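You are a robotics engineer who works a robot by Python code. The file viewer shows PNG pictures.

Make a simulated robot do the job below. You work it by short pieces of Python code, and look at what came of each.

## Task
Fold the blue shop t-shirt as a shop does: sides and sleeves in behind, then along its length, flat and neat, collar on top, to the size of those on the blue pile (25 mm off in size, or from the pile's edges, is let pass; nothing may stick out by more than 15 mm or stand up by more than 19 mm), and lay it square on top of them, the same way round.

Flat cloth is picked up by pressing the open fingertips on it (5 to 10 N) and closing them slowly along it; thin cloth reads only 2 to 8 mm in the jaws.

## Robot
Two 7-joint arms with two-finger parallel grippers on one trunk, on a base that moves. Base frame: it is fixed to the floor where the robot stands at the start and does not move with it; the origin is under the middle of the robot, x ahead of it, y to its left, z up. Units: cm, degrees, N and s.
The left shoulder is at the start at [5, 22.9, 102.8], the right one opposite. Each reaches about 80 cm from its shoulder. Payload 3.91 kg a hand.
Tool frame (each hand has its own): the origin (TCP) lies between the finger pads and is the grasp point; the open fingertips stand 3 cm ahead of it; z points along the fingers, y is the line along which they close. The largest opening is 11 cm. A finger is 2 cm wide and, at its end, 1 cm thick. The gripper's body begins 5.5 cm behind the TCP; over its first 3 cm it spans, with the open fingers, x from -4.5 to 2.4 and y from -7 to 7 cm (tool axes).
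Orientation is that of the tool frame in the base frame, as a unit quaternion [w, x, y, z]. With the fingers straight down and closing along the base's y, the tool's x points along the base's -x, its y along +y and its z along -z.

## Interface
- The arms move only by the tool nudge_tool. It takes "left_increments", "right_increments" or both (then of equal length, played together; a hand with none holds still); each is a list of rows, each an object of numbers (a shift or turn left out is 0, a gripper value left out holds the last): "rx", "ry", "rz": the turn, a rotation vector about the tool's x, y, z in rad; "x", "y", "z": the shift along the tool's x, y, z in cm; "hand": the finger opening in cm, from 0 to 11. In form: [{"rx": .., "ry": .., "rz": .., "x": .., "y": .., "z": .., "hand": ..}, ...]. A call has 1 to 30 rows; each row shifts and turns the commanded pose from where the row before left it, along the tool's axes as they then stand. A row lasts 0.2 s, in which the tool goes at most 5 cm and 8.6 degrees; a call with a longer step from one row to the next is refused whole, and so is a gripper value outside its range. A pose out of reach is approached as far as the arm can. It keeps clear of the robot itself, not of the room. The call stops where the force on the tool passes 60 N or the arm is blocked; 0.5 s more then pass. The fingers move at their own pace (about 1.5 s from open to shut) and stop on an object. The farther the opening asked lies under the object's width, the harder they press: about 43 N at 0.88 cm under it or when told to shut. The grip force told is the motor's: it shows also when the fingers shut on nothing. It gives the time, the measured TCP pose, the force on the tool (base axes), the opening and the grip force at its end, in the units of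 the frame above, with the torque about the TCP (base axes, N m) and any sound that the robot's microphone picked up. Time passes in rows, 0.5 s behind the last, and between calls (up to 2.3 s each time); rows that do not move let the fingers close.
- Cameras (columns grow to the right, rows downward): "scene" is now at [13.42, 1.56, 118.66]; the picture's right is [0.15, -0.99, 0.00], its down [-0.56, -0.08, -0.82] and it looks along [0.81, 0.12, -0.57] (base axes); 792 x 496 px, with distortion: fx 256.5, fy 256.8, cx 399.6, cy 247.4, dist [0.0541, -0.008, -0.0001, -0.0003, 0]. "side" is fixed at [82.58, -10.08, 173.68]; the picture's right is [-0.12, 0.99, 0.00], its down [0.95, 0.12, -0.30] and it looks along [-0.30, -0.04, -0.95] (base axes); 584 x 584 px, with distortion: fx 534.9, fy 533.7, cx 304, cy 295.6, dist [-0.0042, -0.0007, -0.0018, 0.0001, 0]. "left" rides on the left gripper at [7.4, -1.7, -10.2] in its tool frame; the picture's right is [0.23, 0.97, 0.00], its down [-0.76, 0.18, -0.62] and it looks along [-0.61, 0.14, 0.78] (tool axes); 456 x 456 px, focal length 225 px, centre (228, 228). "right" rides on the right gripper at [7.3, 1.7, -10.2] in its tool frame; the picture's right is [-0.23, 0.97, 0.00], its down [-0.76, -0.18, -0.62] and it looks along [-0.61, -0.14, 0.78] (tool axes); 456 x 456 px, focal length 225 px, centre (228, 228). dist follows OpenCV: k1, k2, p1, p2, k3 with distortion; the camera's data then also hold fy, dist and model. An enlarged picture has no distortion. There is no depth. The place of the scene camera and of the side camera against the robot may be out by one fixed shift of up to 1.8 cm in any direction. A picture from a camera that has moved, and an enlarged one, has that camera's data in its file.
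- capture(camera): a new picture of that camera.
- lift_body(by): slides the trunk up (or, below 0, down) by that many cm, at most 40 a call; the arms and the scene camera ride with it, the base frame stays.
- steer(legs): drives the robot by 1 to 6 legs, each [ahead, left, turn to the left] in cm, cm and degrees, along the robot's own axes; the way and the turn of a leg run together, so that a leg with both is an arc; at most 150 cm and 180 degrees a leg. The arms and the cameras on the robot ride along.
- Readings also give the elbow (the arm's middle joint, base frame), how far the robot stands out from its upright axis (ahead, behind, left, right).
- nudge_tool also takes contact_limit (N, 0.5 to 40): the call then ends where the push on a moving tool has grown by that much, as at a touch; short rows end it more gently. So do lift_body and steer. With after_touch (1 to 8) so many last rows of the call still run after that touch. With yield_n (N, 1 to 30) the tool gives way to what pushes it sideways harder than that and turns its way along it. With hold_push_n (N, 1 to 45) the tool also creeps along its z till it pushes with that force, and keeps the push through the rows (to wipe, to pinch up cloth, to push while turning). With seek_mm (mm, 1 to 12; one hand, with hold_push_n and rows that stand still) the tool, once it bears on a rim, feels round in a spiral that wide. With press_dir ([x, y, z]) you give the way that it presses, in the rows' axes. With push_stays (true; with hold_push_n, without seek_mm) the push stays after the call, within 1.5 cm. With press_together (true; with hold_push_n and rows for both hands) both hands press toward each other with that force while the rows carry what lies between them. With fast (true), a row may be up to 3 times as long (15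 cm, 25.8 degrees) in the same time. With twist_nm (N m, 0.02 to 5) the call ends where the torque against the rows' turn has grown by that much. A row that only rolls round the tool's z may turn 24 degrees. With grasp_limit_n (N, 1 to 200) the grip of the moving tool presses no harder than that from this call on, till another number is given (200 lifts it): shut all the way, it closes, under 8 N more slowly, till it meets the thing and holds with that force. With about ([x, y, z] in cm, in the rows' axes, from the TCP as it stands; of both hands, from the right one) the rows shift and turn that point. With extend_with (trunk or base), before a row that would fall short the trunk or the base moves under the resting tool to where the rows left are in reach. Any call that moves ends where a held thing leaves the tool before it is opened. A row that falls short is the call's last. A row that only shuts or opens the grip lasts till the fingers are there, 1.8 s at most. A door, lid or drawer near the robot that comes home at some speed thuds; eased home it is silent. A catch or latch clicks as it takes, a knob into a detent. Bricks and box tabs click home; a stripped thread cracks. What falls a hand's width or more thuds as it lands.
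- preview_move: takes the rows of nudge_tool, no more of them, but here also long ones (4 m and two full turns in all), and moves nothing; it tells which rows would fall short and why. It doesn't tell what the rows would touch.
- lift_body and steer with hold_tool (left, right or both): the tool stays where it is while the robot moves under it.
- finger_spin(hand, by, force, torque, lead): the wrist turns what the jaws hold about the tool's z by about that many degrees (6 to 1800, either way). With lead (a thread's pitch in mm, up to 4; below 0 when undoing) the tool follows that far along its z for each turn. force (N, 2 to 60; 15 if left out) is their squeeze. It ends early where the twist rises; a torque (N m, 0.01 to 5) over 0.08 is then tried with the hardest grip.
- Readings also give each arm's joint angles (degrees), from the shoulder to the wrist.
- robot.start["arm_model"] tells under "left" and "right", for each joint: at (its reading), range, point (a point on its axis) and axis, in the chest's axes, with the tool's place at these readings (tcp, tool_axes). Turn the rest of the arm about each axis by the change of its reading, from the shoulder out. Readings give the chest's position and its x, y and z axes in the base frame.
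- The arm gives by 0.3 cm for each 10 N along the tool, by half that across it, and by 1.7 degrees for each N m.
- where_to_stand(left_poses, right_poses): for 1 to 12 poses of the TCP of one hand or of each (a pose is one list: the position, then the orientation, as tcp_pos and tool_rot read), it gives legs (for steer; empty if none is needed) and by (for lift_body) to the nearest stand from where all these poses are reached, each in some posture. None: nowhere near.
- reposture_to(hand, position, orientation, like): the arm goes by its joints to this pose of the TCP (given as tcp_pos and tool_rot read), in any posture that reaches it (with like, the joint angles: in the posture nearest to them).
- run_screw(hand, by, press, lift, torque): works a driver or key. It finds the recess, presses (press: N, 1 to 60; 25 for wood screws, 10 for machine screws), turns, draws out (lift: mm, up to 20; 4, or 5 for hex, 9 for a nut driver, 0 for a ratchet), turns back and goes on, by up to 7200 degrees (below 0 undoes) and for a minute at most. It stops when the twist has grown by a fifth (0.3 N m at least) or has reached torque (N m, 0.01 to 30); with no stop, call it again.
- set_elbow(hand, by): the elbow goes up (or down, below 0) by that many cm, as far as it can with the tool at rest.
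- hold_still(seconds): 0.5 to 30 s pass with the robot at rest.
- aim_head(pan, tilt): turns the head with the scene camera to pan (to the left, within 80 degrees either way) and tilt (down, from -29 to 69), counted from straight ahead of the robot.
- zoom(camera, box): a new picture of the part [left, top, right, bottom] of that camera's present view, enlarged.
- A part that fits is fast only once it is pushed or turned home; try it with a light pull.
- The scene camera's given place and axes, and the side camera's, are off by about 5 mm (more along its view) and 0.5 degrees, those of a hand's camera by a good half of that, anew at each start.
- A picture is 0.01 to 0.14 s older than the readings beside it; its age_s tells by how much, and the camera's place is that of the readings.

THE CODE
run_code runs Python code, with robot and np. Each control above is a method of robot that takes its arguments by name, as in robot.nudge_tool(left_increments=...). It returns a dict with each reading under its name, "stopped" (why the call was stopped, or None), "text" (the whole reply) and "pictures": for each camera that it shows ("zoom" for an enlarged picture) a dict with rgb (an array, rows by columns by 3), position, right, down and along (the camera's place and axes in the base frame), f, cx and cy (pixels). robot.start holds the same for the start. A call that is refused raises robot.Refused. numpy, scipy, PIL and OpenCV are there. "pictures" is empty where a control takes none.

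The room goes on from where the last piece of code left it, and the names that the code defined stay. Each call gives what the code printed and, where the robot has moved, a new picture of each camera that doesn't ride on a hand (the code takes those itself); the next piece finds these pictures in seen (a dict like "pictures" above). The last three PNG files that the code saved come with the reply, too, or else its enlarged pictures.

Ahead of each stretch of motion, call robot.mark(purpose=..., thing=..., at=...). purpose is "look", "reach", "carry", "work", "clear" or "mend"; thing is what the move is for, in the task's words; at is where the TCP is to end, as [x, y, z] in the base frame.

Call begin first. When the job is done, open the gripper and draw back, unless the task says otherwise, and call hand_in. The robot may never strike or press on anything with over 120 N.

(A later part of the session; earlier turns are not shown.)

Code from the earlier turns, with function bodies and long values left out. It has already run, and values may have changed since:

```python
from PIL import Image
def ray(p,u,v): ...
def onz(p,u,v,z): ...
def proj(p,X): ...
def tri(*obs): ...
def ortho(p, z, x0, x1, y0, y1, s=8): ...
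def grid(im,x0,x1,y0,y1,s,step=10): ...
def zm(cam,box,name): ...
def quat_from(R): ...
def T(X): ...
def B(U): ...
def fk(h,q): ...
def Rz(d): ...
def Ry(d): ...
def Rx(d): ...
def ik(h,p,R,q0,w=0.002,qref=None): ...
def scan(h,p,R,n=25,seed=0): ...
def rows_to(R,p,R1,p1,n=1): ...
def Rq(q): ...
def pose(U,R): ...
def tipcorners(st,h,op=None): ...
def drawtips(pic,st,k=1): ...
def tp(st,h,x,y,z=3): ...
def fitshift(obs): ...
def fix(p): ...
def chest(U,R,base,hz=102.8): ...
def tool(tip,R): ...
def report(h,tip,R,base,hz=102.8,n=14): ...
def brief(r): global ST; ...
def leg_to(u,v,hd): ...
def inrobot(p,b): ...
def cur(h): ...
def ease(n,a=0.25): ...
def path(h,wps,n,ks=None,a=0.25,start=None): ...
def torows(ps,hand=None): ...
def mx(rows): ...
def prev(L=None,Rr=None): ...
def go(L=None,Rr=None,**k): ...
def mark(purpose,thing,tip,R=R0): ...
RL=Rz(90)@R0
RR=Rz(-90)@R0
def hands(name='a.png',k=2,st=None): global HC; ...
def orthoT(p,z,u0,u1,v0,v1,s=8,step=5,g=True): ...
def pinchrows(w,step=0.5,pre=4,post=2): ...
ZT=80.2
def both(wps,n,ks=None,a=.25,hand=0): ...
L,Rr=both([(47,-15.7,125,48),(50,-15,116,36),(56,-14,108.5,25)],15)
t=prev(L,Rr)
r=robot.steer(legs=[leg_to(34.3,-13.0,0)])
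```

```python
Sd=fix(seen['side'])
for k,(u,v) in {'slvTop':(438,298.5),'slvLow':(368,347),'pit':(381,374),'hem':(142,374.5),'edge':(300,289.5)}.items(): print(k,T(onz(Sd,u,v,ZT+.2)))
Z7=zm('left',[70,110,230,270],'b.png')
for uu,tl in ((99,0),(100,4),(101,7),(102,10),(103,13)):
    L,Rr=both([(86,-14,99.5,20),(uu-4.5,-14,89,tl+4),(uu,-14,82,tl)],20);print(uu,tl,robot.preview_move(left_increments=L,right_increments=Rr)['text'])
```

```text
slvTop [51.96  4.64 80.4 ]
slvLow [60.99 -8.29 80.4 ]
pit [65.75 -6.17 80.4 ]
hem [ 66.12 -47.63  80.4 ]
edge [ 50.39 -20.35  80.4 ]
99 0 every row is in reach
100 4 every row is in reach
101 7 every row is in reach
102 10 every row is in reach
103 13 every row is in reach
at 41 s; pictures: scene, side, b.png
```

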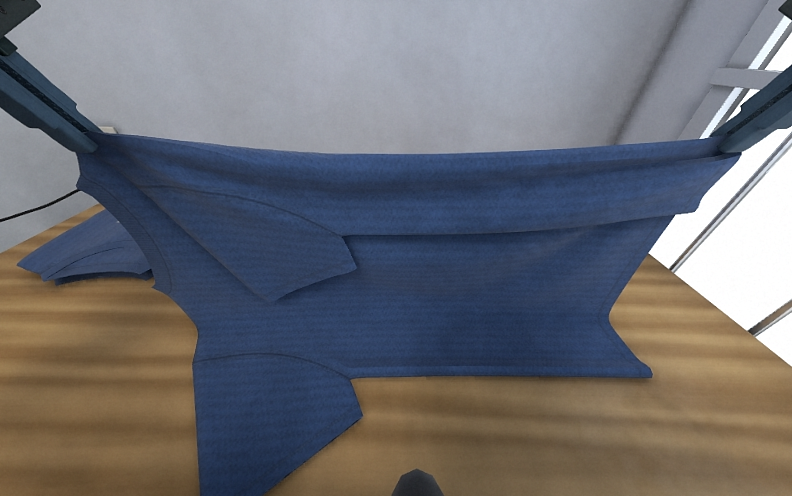

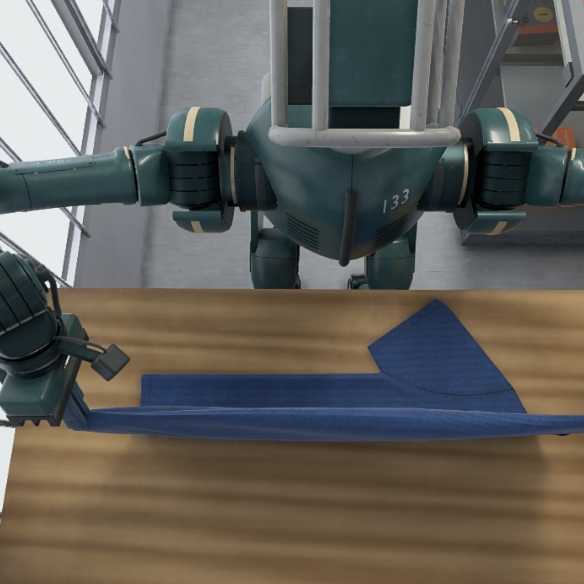

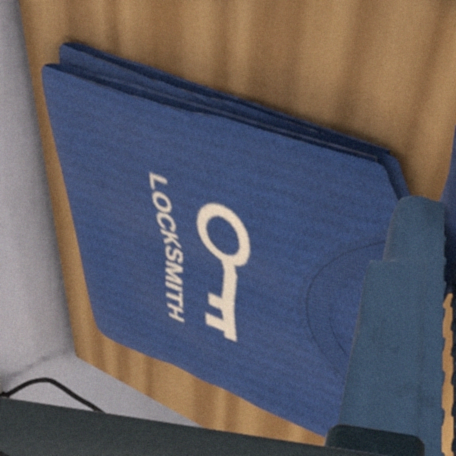

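```python
SP=64.2
L,Rr=both([(88,-14,98.3,19),(96.5,-14,89.3,13),(102.6,-14,81.9,11)],20,a=.3)
t=prev(L,Rr)
if 'every row' in t:
    mark('work','blue t-shirt, lay it face down with one side folded',[102.6,18,81.9],Ry(-11)@RL)
    r=go(L,Rr)
    hands()
    Zx=zm('scene',[140,190,660,496],'b.png')
```

```text
L 20 (np.float64(2.73), np.float64(1.3))
R 20 (np.float64(2.74), np.float64(1.3))
every row is in reach
t 45.8 stopped: None | base u,v,head 34.6 -13.0 0.0 chest z 102.8 out [72.0, 30.0, 40.0, 40.0]
  left tip [102.68, 18.06, 81.94] z-ax [0.19, 0.0, -0.98] y-ax [-0.98, 0.0, -0.19] open 0.36 grip 42.9 F [-0.7, -0.7, -0.2] elbow [69.0, 21.0, 105.0] q [95.0, 24.8, -104.6, 34.8, -79.2, 75.6, -80.5]
  right tip [102.69, -46.04, 81.97] z-ax [0.19, 0.0, -0.98] y-ax [0.98, 0.0, 0.19] open 0.34 grip 43.1 F [-0.3, 0.7, 0.0] elbow [68.0, -47.0, 104.0] q [94.2, 24.7, -103.0, 31.8, -79.5, 76.2, -83.8]
  >> left joints allow a turn about the tool's z of: [90.0, -250.0] | right joints allow a turn about the tool's z of: [260.0, -80.0]
at 46 s; pictures: scene, side, a.png, b.png
```

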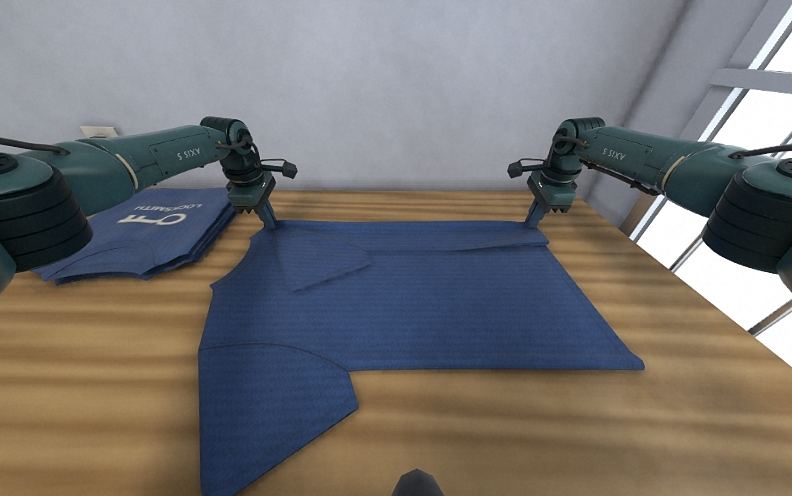

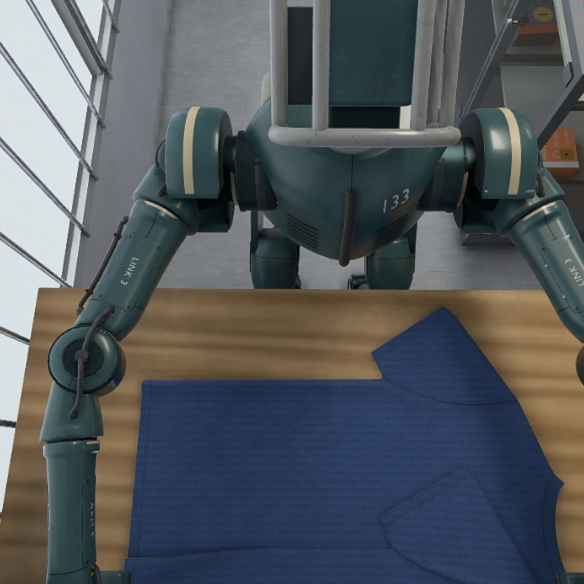

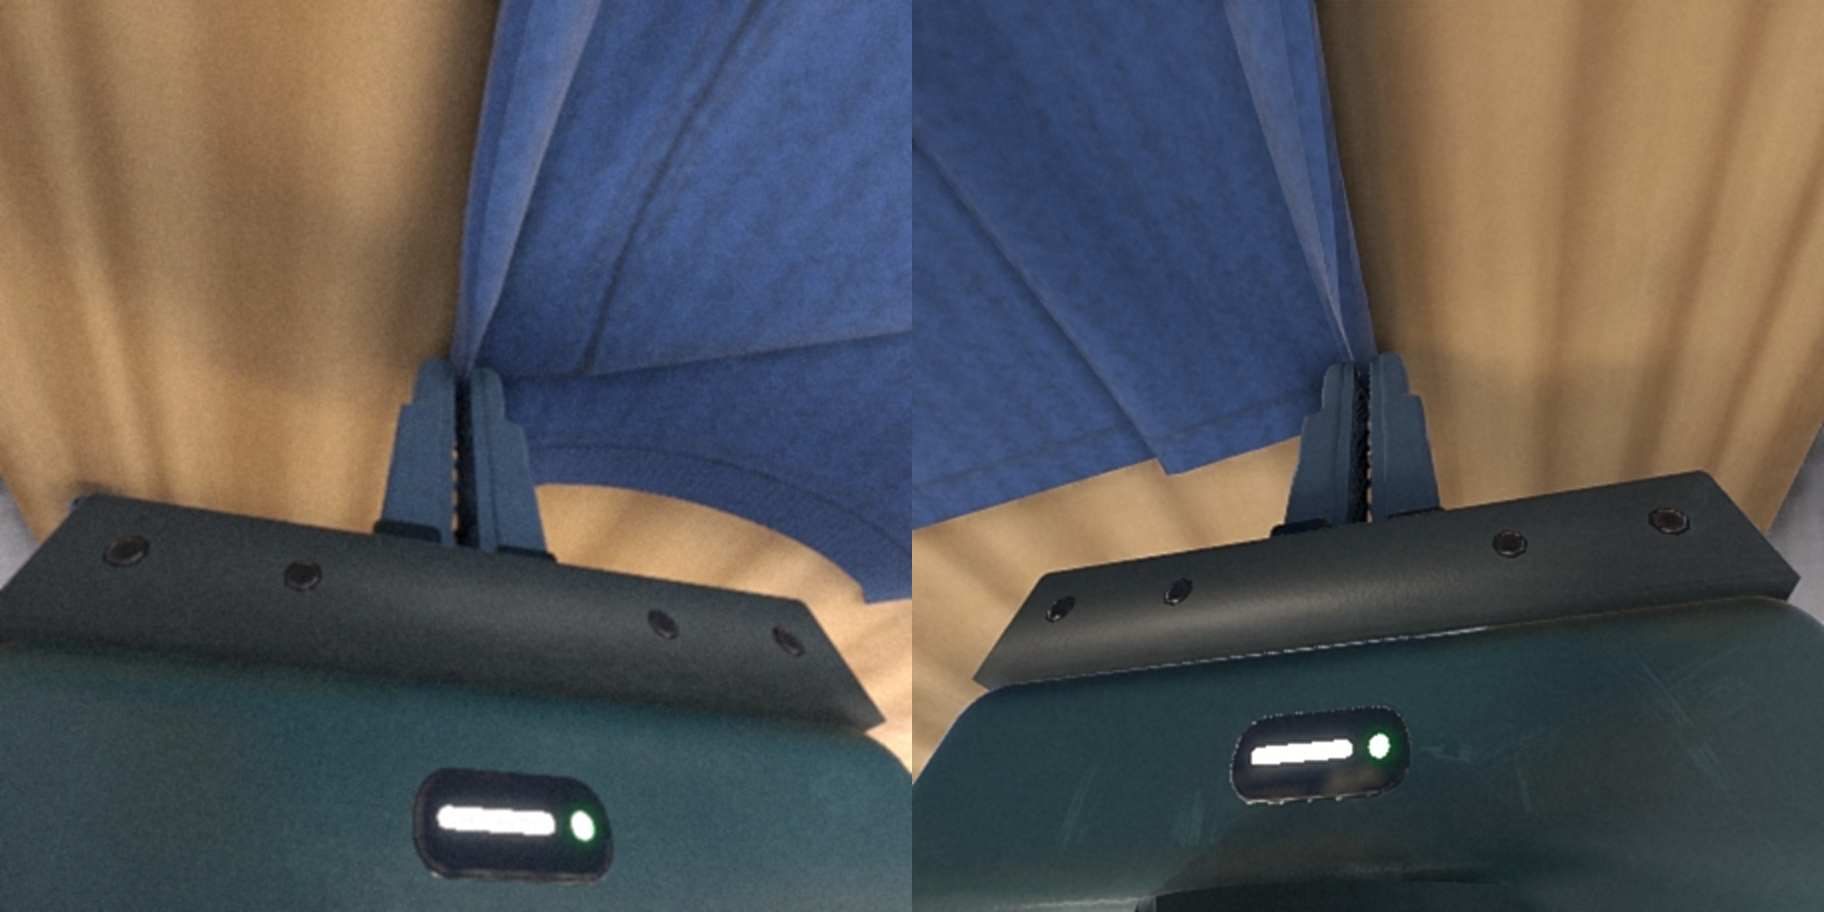

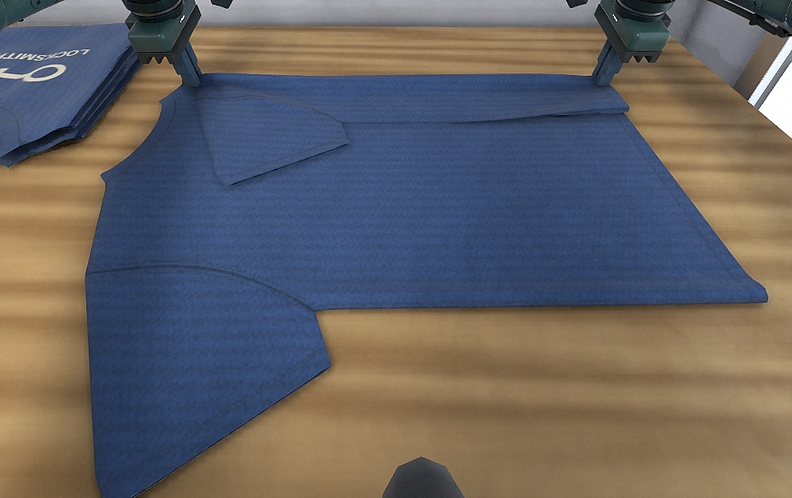

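```python
def seq(h,segs):
    """segs: list of (wps,n,hand,ks,a); chained"""
    rows=[];s=cur(h)
    for wps,n,hand,ks,a in segs:
        ps=path(h,wps,n,ks,a,start=s);rows+=torows(ps,hand);s=ps[-1]
    return rows
def rel(h,Rb,vend,uend):
    p,R=cur(h)
    return seq(h,[([(p,R)],1,2.5,None,0),
      ([(p+[1.3,0,1.6],Ry(-14)@Rb),(p+[1.6,0,5],Ry(-17)@Rb)],5,2.5,None,0),
      ([(p+[-6,(vend-p[1])*.2,12],Ry(-12)@Rb),(np.array([uend,vend,94]),Rb)],15,3.6,None,.25)])
L=rel('left',RL,6,69);Rr=rel('right',RR,-45.5,82)
t=prev(L,Rr)
if 'every row' in t:
    mark('clear','blue t-shirt, let go of the first fold',[69,6,94],RL)
    r=go(L,Rr)
    Zx=zm('scene',[140,190,660,496],'b.png')
```

```text
L 21 (np.float64(3.69), np.float64(1.6))
R 21 (np.float64(2.31), np.float64(1.8))
every row is in reach
t 50.6 stopped: None | base u,v,head 34.6 -13.0 0.0 chest z 102.74 out [53.0, 30.0, 53.0, 54.0]
  left tip [69.07, 6.03, 94.09] z-ax [0.0, 0.0, -1.0] y-ax [-1.0, -0.01, -0.0] open 3.56 grip 0.1 F [-0.3, -0.3, 0.0] elbow [56.0, 33.0, 114.0] q [125.7, 52.8, -103.1, 123.1, -63.7, 91.9, -21.3]
  right tip [81.93, -45.45, 94.01] z-ax [-0.0, 0.0, -1.0] y-ax [1.0, -0.0, -0.0] open 3.56 grip 0.1 F [0.3, -0.1, -0.1] elbow [56.0, -61.0, 111.0] q [118.0, 55.8, -105.0, 91.3, -74.1, 98.2, -55.3]
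  >> left joints allow a turn about the tool's z of: [150.0, -210.0] | right joints allow a turn about the tool's z of: [230.0, -110.0]
at 51 s; pictures: scene, side, b.png
```

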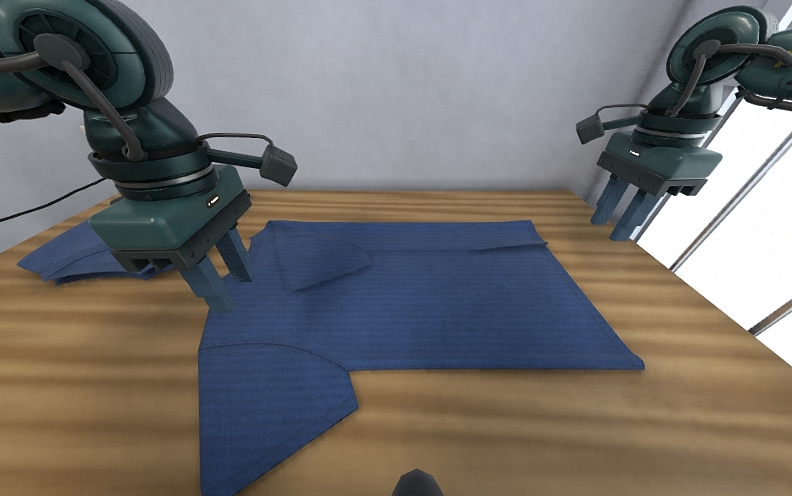

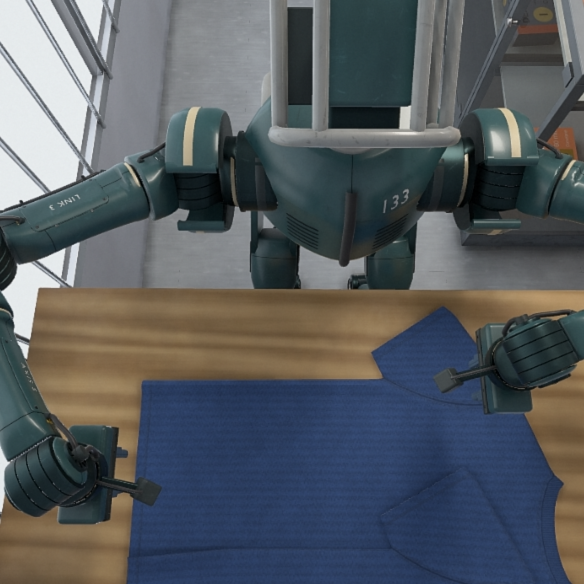

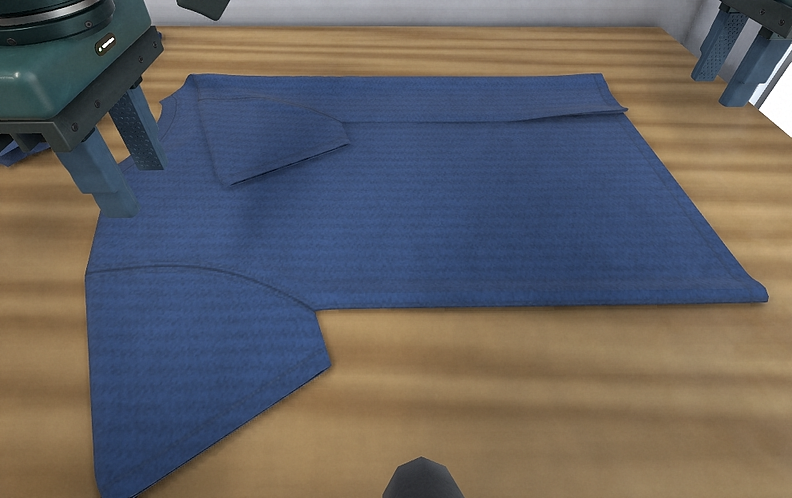

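```python
Sd=fix(seen['side']);Sc=fix(seen['scene'])
a=orthoT(Sd,ZT+.4,45,112,-55,30,12,5);b=orthoT(Sc,ZT+.6,45,112,-55,30,12,5)
Image.fromarray(np.hstack([a,b])).save('a.png')
Zx=zm('scene',[570,320,670,385],'b.png')
Zy=zm('scene',[460,205,570,275],'c.png')
```

```text
at 51 s; pictures: b.png, c.png
```

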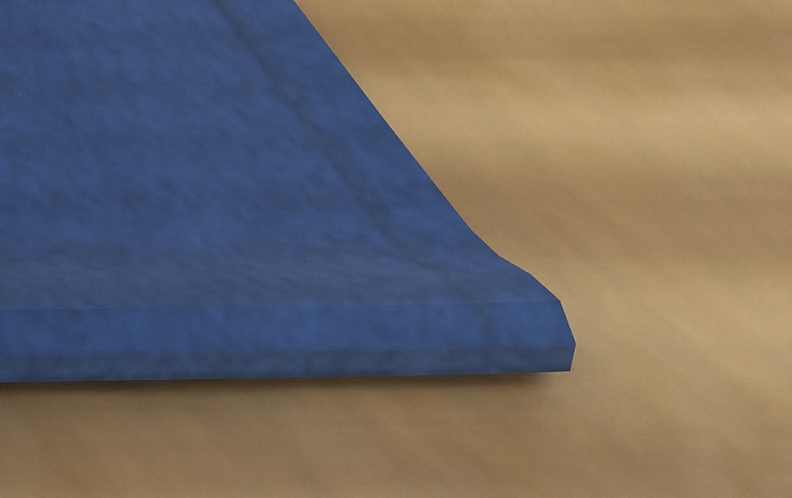

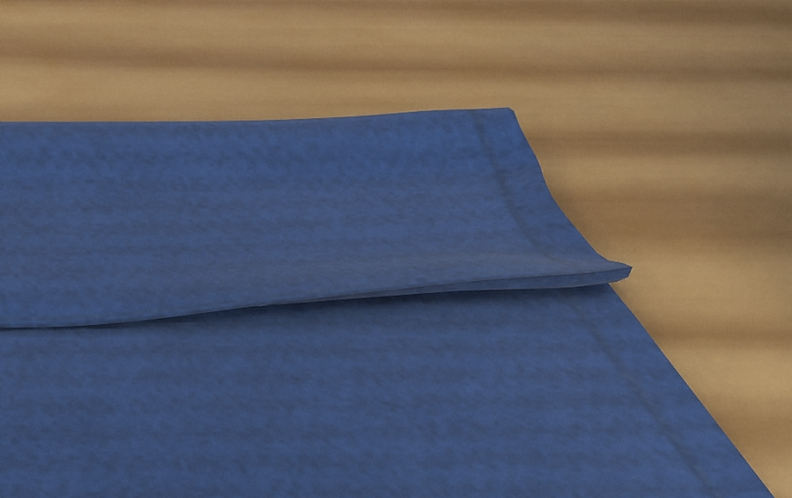

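View /workdir/runs/start0/a.png

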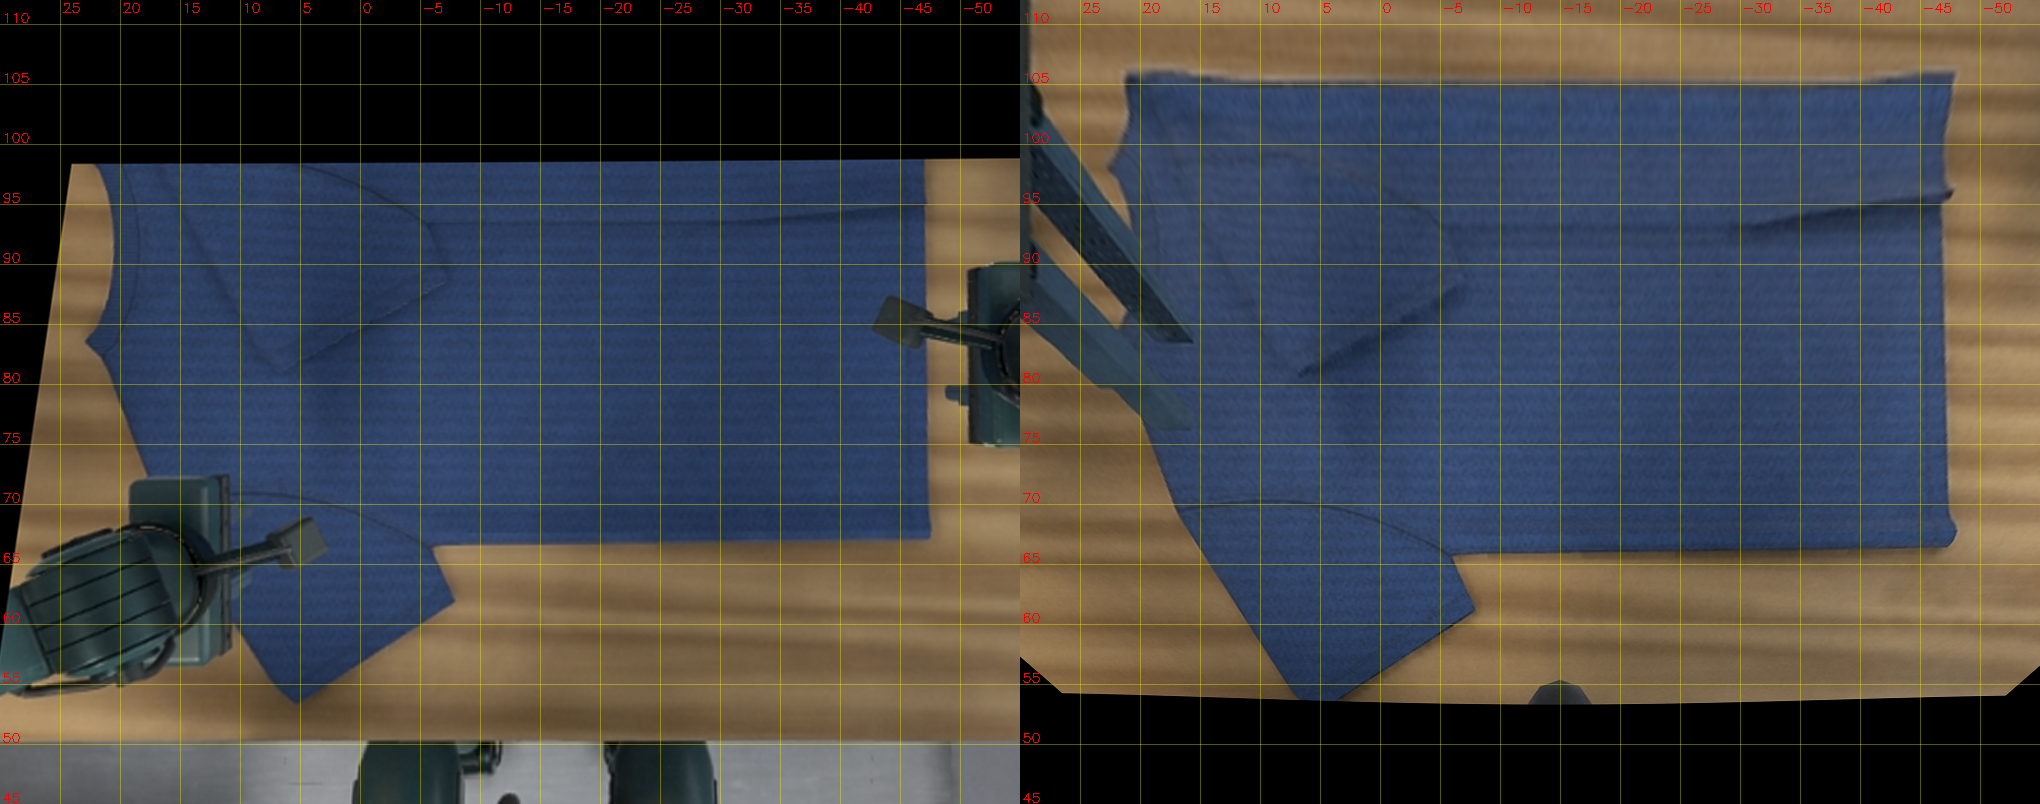

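```python
mark('reach','blue t-shirt, second sleeve and hem corner',[57,5,83],RL)
r=robot.steer(legs=[leg_to(22.3,-13.0,0)]);brief(r)
L=torows(path('left',[(np.array([57,5,83]),RL)],7,a=.35))
Rr=torows(path('right',[(np.array([69.8,-45.6,83]),RR)],7,a=.35))
t=prev(L,Rr)
if 'every row' in t:
    r=go(L,Rr)
    hands()
    Image.fromarray(np.hstack([orthoT(HC['left'],ZT+.35,46,72,-6,14,25,2),orthoT(HC['right'],ZT+.5,58,84,-56,-36,25,2)])).save('b.png')
```

```text
t 52.1 stopped: None | base u,v,head 22.4 -12.9 0.1 chest z 102.75 out [53.0, 30.0, 53.0, 54.0]
  left tip [56.6, 6.08, 94.1] z-ax [0.0, 0.0, -1.0] y-ax [-1.0, -0.01, 0.0] open 3.56 grip 0.0 F [-0.1, -0.4, -0.1] elbow [44.0, 33.0, 114.0] q [125.7, 52.8, -103.1, 123.1, -63.7, 91.9, -21.4]
  right tip [69.57, -45.48, 94.07] z-ax [-0.0, 0.0, -1.0] y-ax [1.0, -0.0, -0.0] open 3.56 grip 0.0 F [-0.1, 0.0, -0.1] elbow [44.0, -61.0, 111.0] q [118.0, 55.8, -105.0, 91.0, -74.2, 98.3, -55.6]
L 7 (np.float64(2.45), np.float64(0.1))
R 7 (np.float64(2.43), np.float64(0.1))
every row is in reach
t 53.9 stopped: None | base u,v,head 22.3 -12.9 0.1 chest z 102.75 out [54.0, 30.0, 53.0, 55.0]
  left tip [56.89, 5.02, 82.97] z-ax [-0.0, 0.0, -1.0] y-ax [-1.0, 0.0, 0.0] open 3.56 grip 0.1 F [-0.2, -0.2, 0.0] elbow [47.0, 33.0, 110.0] q [113.3, 51.1, -111.4, 128.0, -80.1, 79.0, -17.0]
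  right tip [69.74, -45.59, 83.01] z-ax [-0.0, 0.0, -1.0] y-ax [1.0, -0.0, -0.0] open 3.56 grip 0.0 F [0.1, -0.1, 0.4] elbow [44.0, -61.0, 107.0] q [106.6, 58.3, -108.3, 95.7, -81.6, 85.2, -54.3]
  >> left joints allow a turn about the tool's z of: [150.0, -190.0] | right joints allow a turn about the tool's z of: [230.0, -110.0]
at 54 s; pictures: scene, side, a.png, b.png
```

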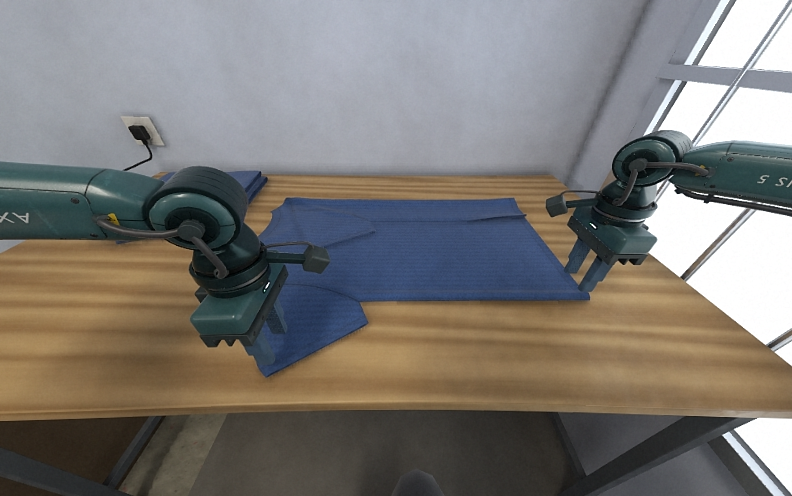

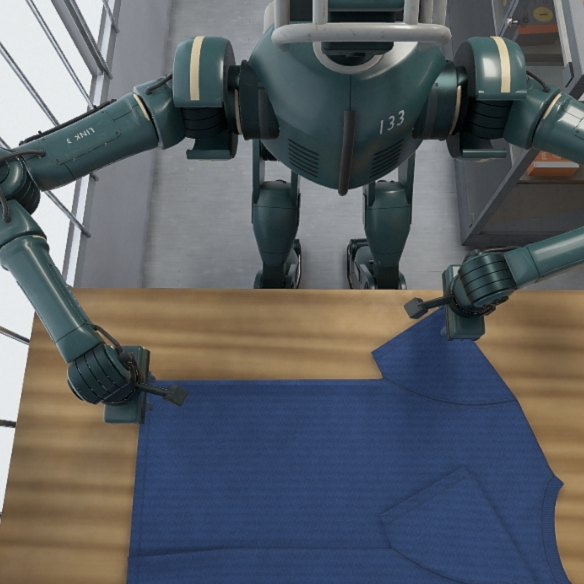

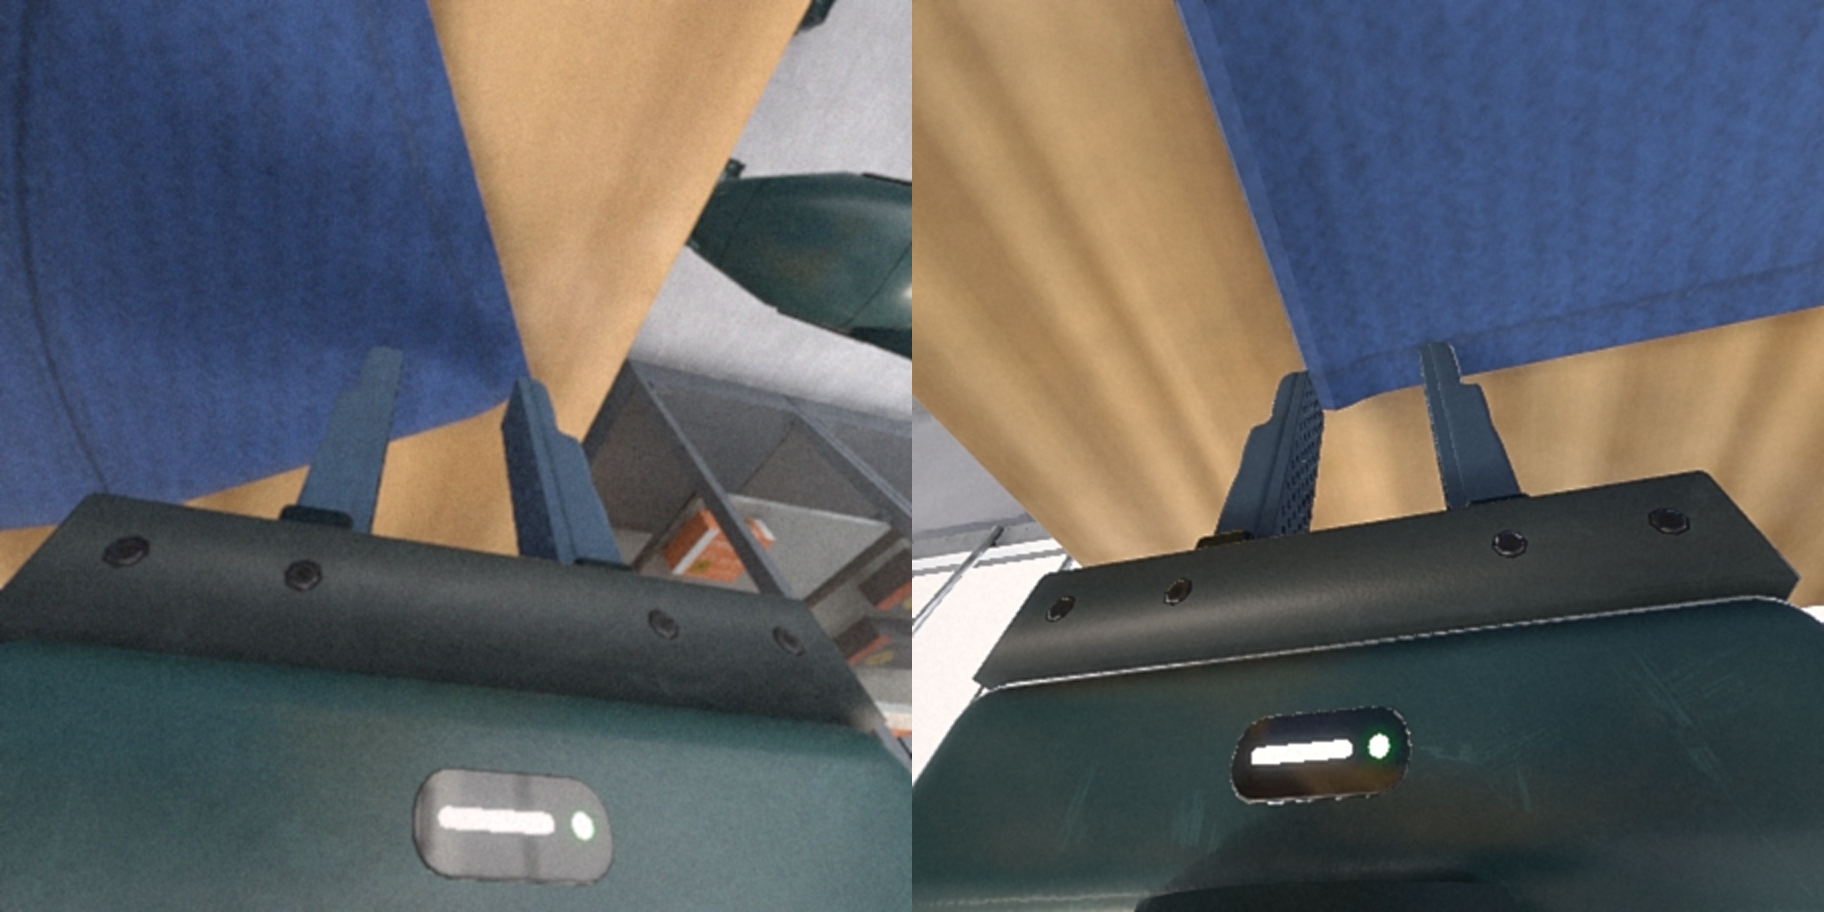

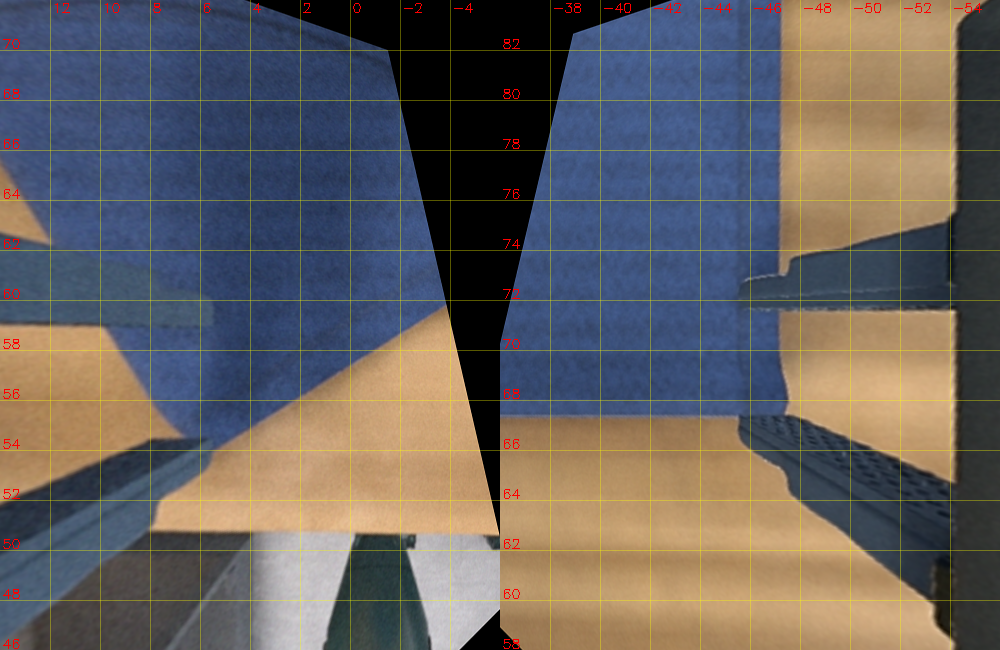

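```python
L=torows(path('left',[(np.array([57.3,5.5,80.85]),RL)],4,a=.3))
Rr=torows(path('right',[(np.array([70.3,-45.5,80.8]),RR)],4,a=.3))
r=go(L,Rr)
mark('work','blue t-shirt, pinch sleeve and hem corner',[57.3,5.5,80.5],RL)
rows=[dict(),dict(),dict()]+[dict(hand=x) for x in (3.0,2.4,1.8,1.2,0.0,0.0)]
r=go(rows,rows,hold_push_n=7)
hands()
```

```text
t 55.1 stopped: None | base u,v,head 22.3 -12.9 0.1 chest z 102.7 out [54.0, 30.0, 53.0, 55.0]
  left tip [57.32, 5.56, 80.92] z-ax [-0.0, 0.0, -1.0] y-ax [-1.0, 0.0, 0.0] open 3.56 grip 0.0 F [-0.4, -0.2, -0.1] elbow [47.0, 33.0, 109.0] q [110.8, 51.6, -113.0, 127.4, -83.4, 77.3, -17.7]
  right tip [70.36, -45.44, 80.77] z-ax [0.01, 0.0, -1.0] y-ax [1.0, -0.0, 0.01] open 3.56 grip 0.0 F [-0.1, -0.1, 0.5] elbow [45.0, -61.0, 107.0] q [105.6, 57.1, -111.2, 94.7, -82.2, 81.2, -54.6]
  >> left joints allow a turn about the tool's z of: [150.0, -190.0] | right joints allow a turn about the tool's z of: [230.0, -110.0]
t 62.7 stopped: None | base u,v,head 22.3 -12.9 0.1 chest z 102.67 out [54.0, 30.0, 53.0, 55.0]
  left tip [57.37, 5.48, 80.54] z-ax [0.01, -0.0, -1.0] y-ax [-1.0, -0.0, -0.01] open 0.26 grip 5.1 F [-0.3, -0.4, 7.1] elbow [47.0, 33.0, 109.0] q [110.2, 51.8, -113.1, 127.7, -84.7, 76.7, -16.9]
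  right tip [70.41, -45.5, 80.57] z-ax [0.01, 0.0, -1.0] y-ax [1.0, 0.0, 0.01] open 0.31 grip 4.8 F [0.8, -0.6, 6.8] elbow [45.0, -61.0, 107.0] q [105.2, 57.1, -111.0, 94.7, -82.7, 80.8, -54.7]
  >> left joints allow a turn about the tool's z of: [150.0, -190.0] | right joints allow a turn about the tool's z of: [230.0, -110.0]
at 63 s; pictures: scene, side, a.png
```

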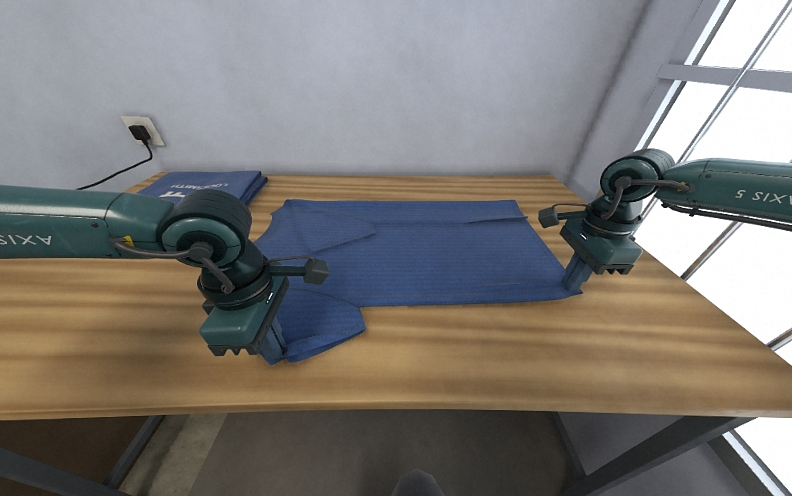

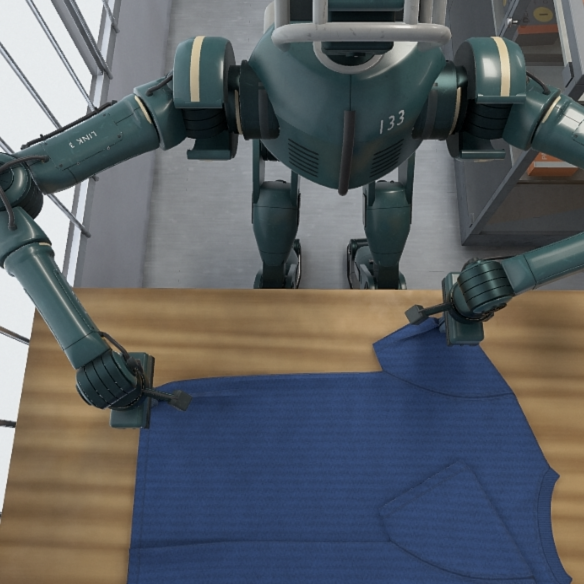

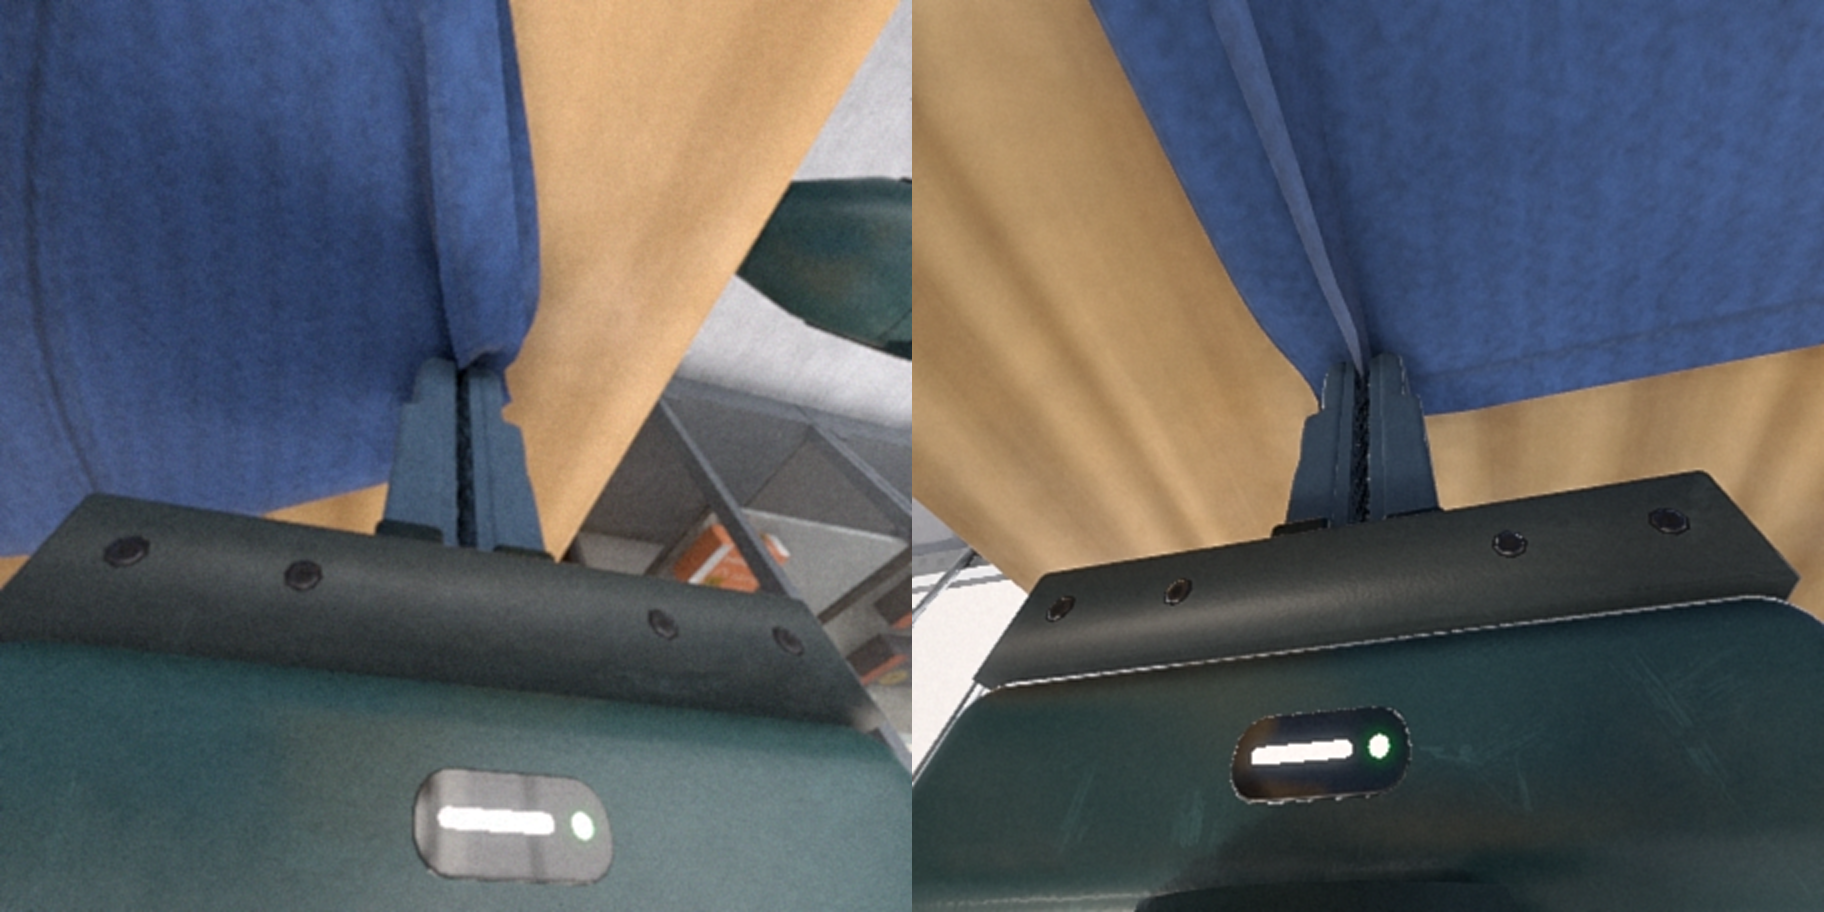

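```python
L=torows(path('left',[(np.array([59.8,5.6,88]),Ry(-8)@RL),(np.array([66.5,5.8,95]),Ry(-8)@RL),(np.array([75.5,5.8,98]),RL)],16,ks=[0,.33,.66,1],a=.3),hand=0)
Rr=torows(path('right',[(np.array([71.1,-45.6,83.3]),RR),(np.array([73,-45.7,85.5]),Ry(5)@RR),(np.array([75.8,-45.8,86.6]),Ry(14)@RR)],16,ks=[0,.33,.66,1],a=.3),hand=0)
t=prev(L,Rr)
if 'every row' in t:
    mark('work','blue t-shirt, fold the second side and sleeve in',[75.5,5.8,98],RL)
    r=go(L,Rr)
    hands()
```

```text
L 16 (np.float64(2.8), np.float64(2.1))
R 16 (np.float64(0.87), np.float64(2.4))
every row is in reach
t 66.3 stopped: None | base u,v,head 22.3 -12.9 0.1 chest z 102.79 out [64.0, 30.0, 44.0, 47.0]
  left tip [75.6, 5.69, 97.59] z-ax [-0.01, 0.0, -1.0] y-ax [-1.0, -0.0, 0.01] open 0.18 grip 43.2 F [-0.3, -0.4, -0.2] elbow [52.0, 24.0, 115.0] q [116.6, 30.0, -103.2, 71.9, -68.2, 98.2, -49.3]
  right tip [75.73, -45.8, 86.05] z-ax [-0.24, 0.0, -0.97] y-ax [0.97, -0.0, -0.24] open 0.29 grip 4.6 F [0.4, 0.7, 0.1] elbow [52.0, -54.0, 108.0] q [103.6, 37.8, -108.1, 58.5, -71.2, 101.0, -70.9]
  >> left joints allow a turn about the tool's z of: [120.0, -230.0] | right joints allow a turn about the tool's z of: [250.0, -100.0]
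at 66 s; pictures: scene, side, a.png
```

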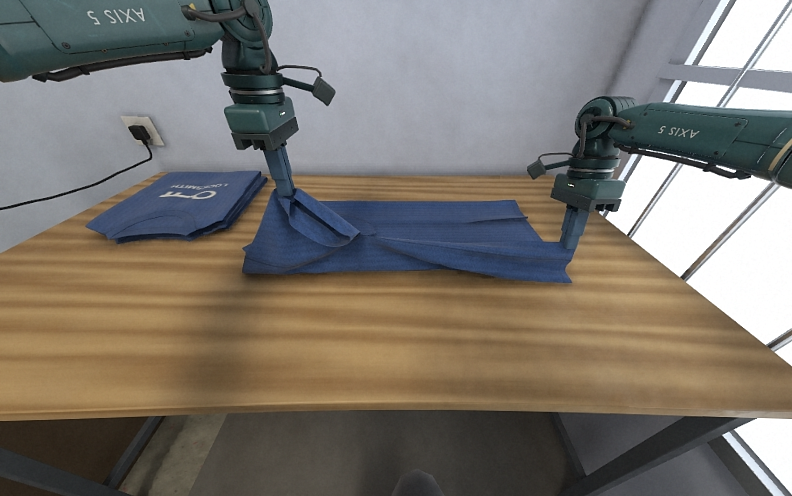

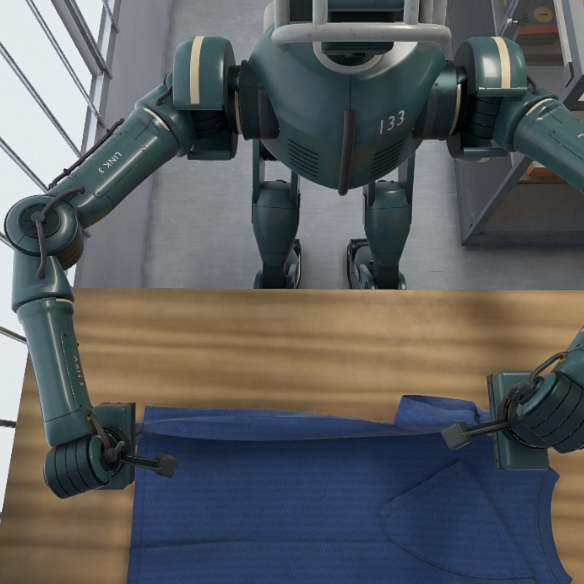

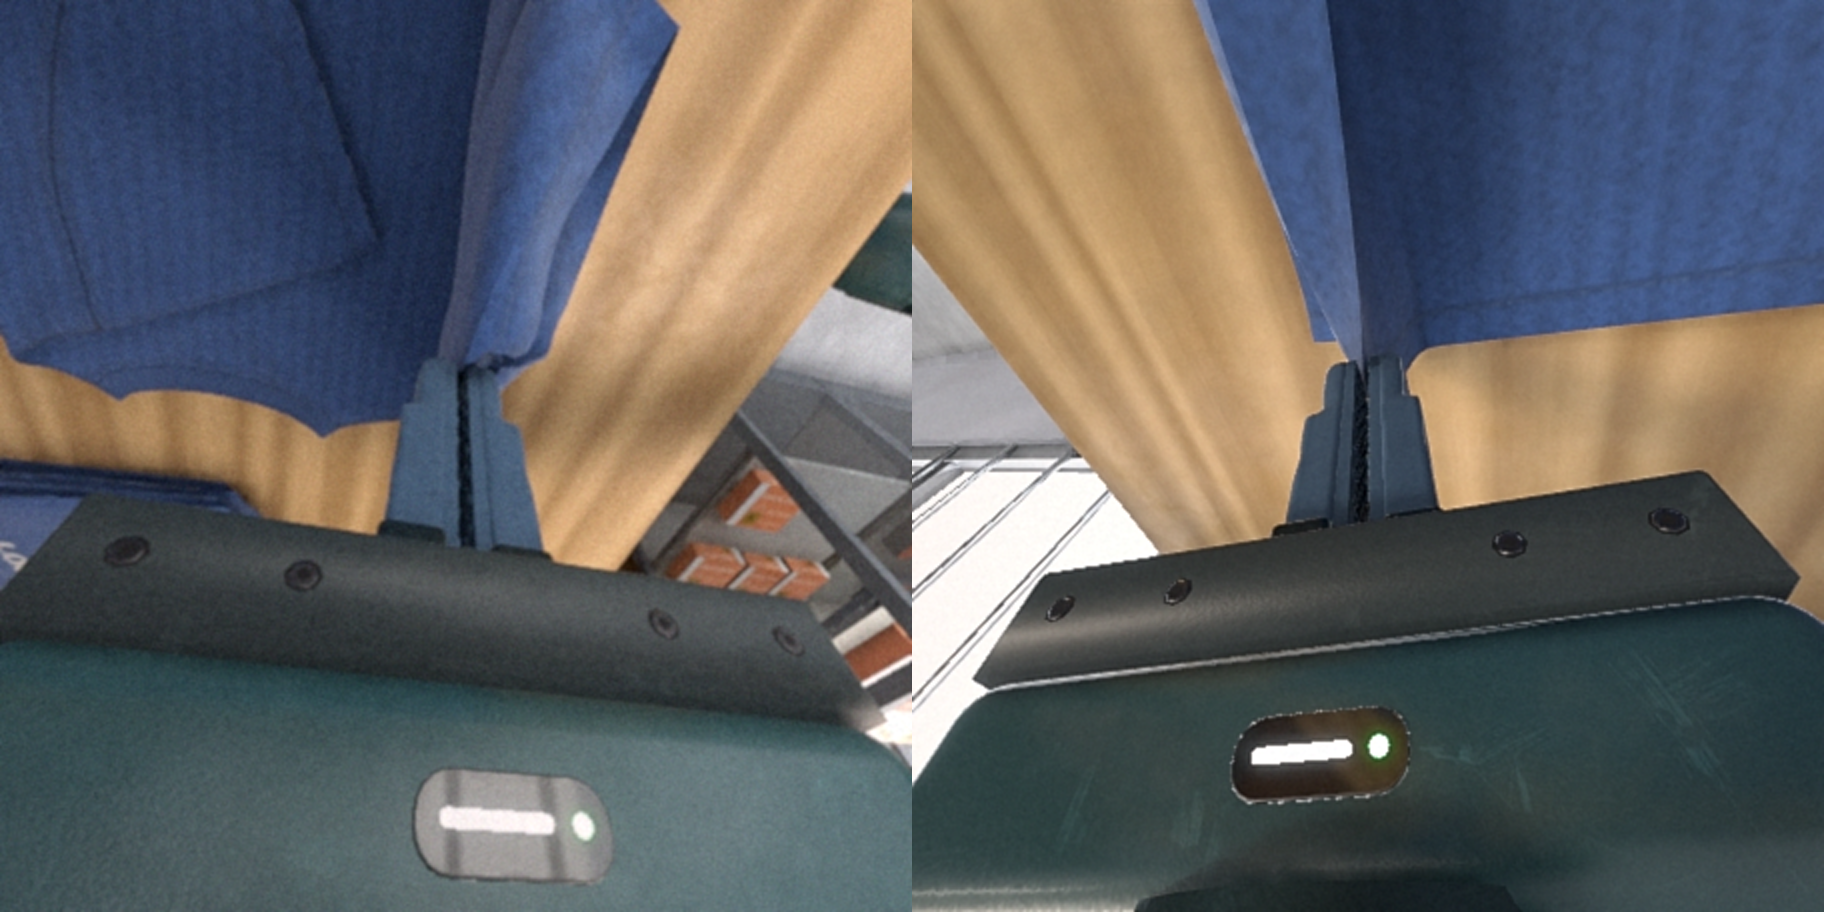

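```python
Zx=zm('scene',[225,165,425,295],'a.png')
Zy=zm('scene',[400,190,600,310],'b.png')
Zz=zm('side',[120,340,340,500],'c.png')
```

```text
at 67 s; pictures: a.png, b.png, c.png
```

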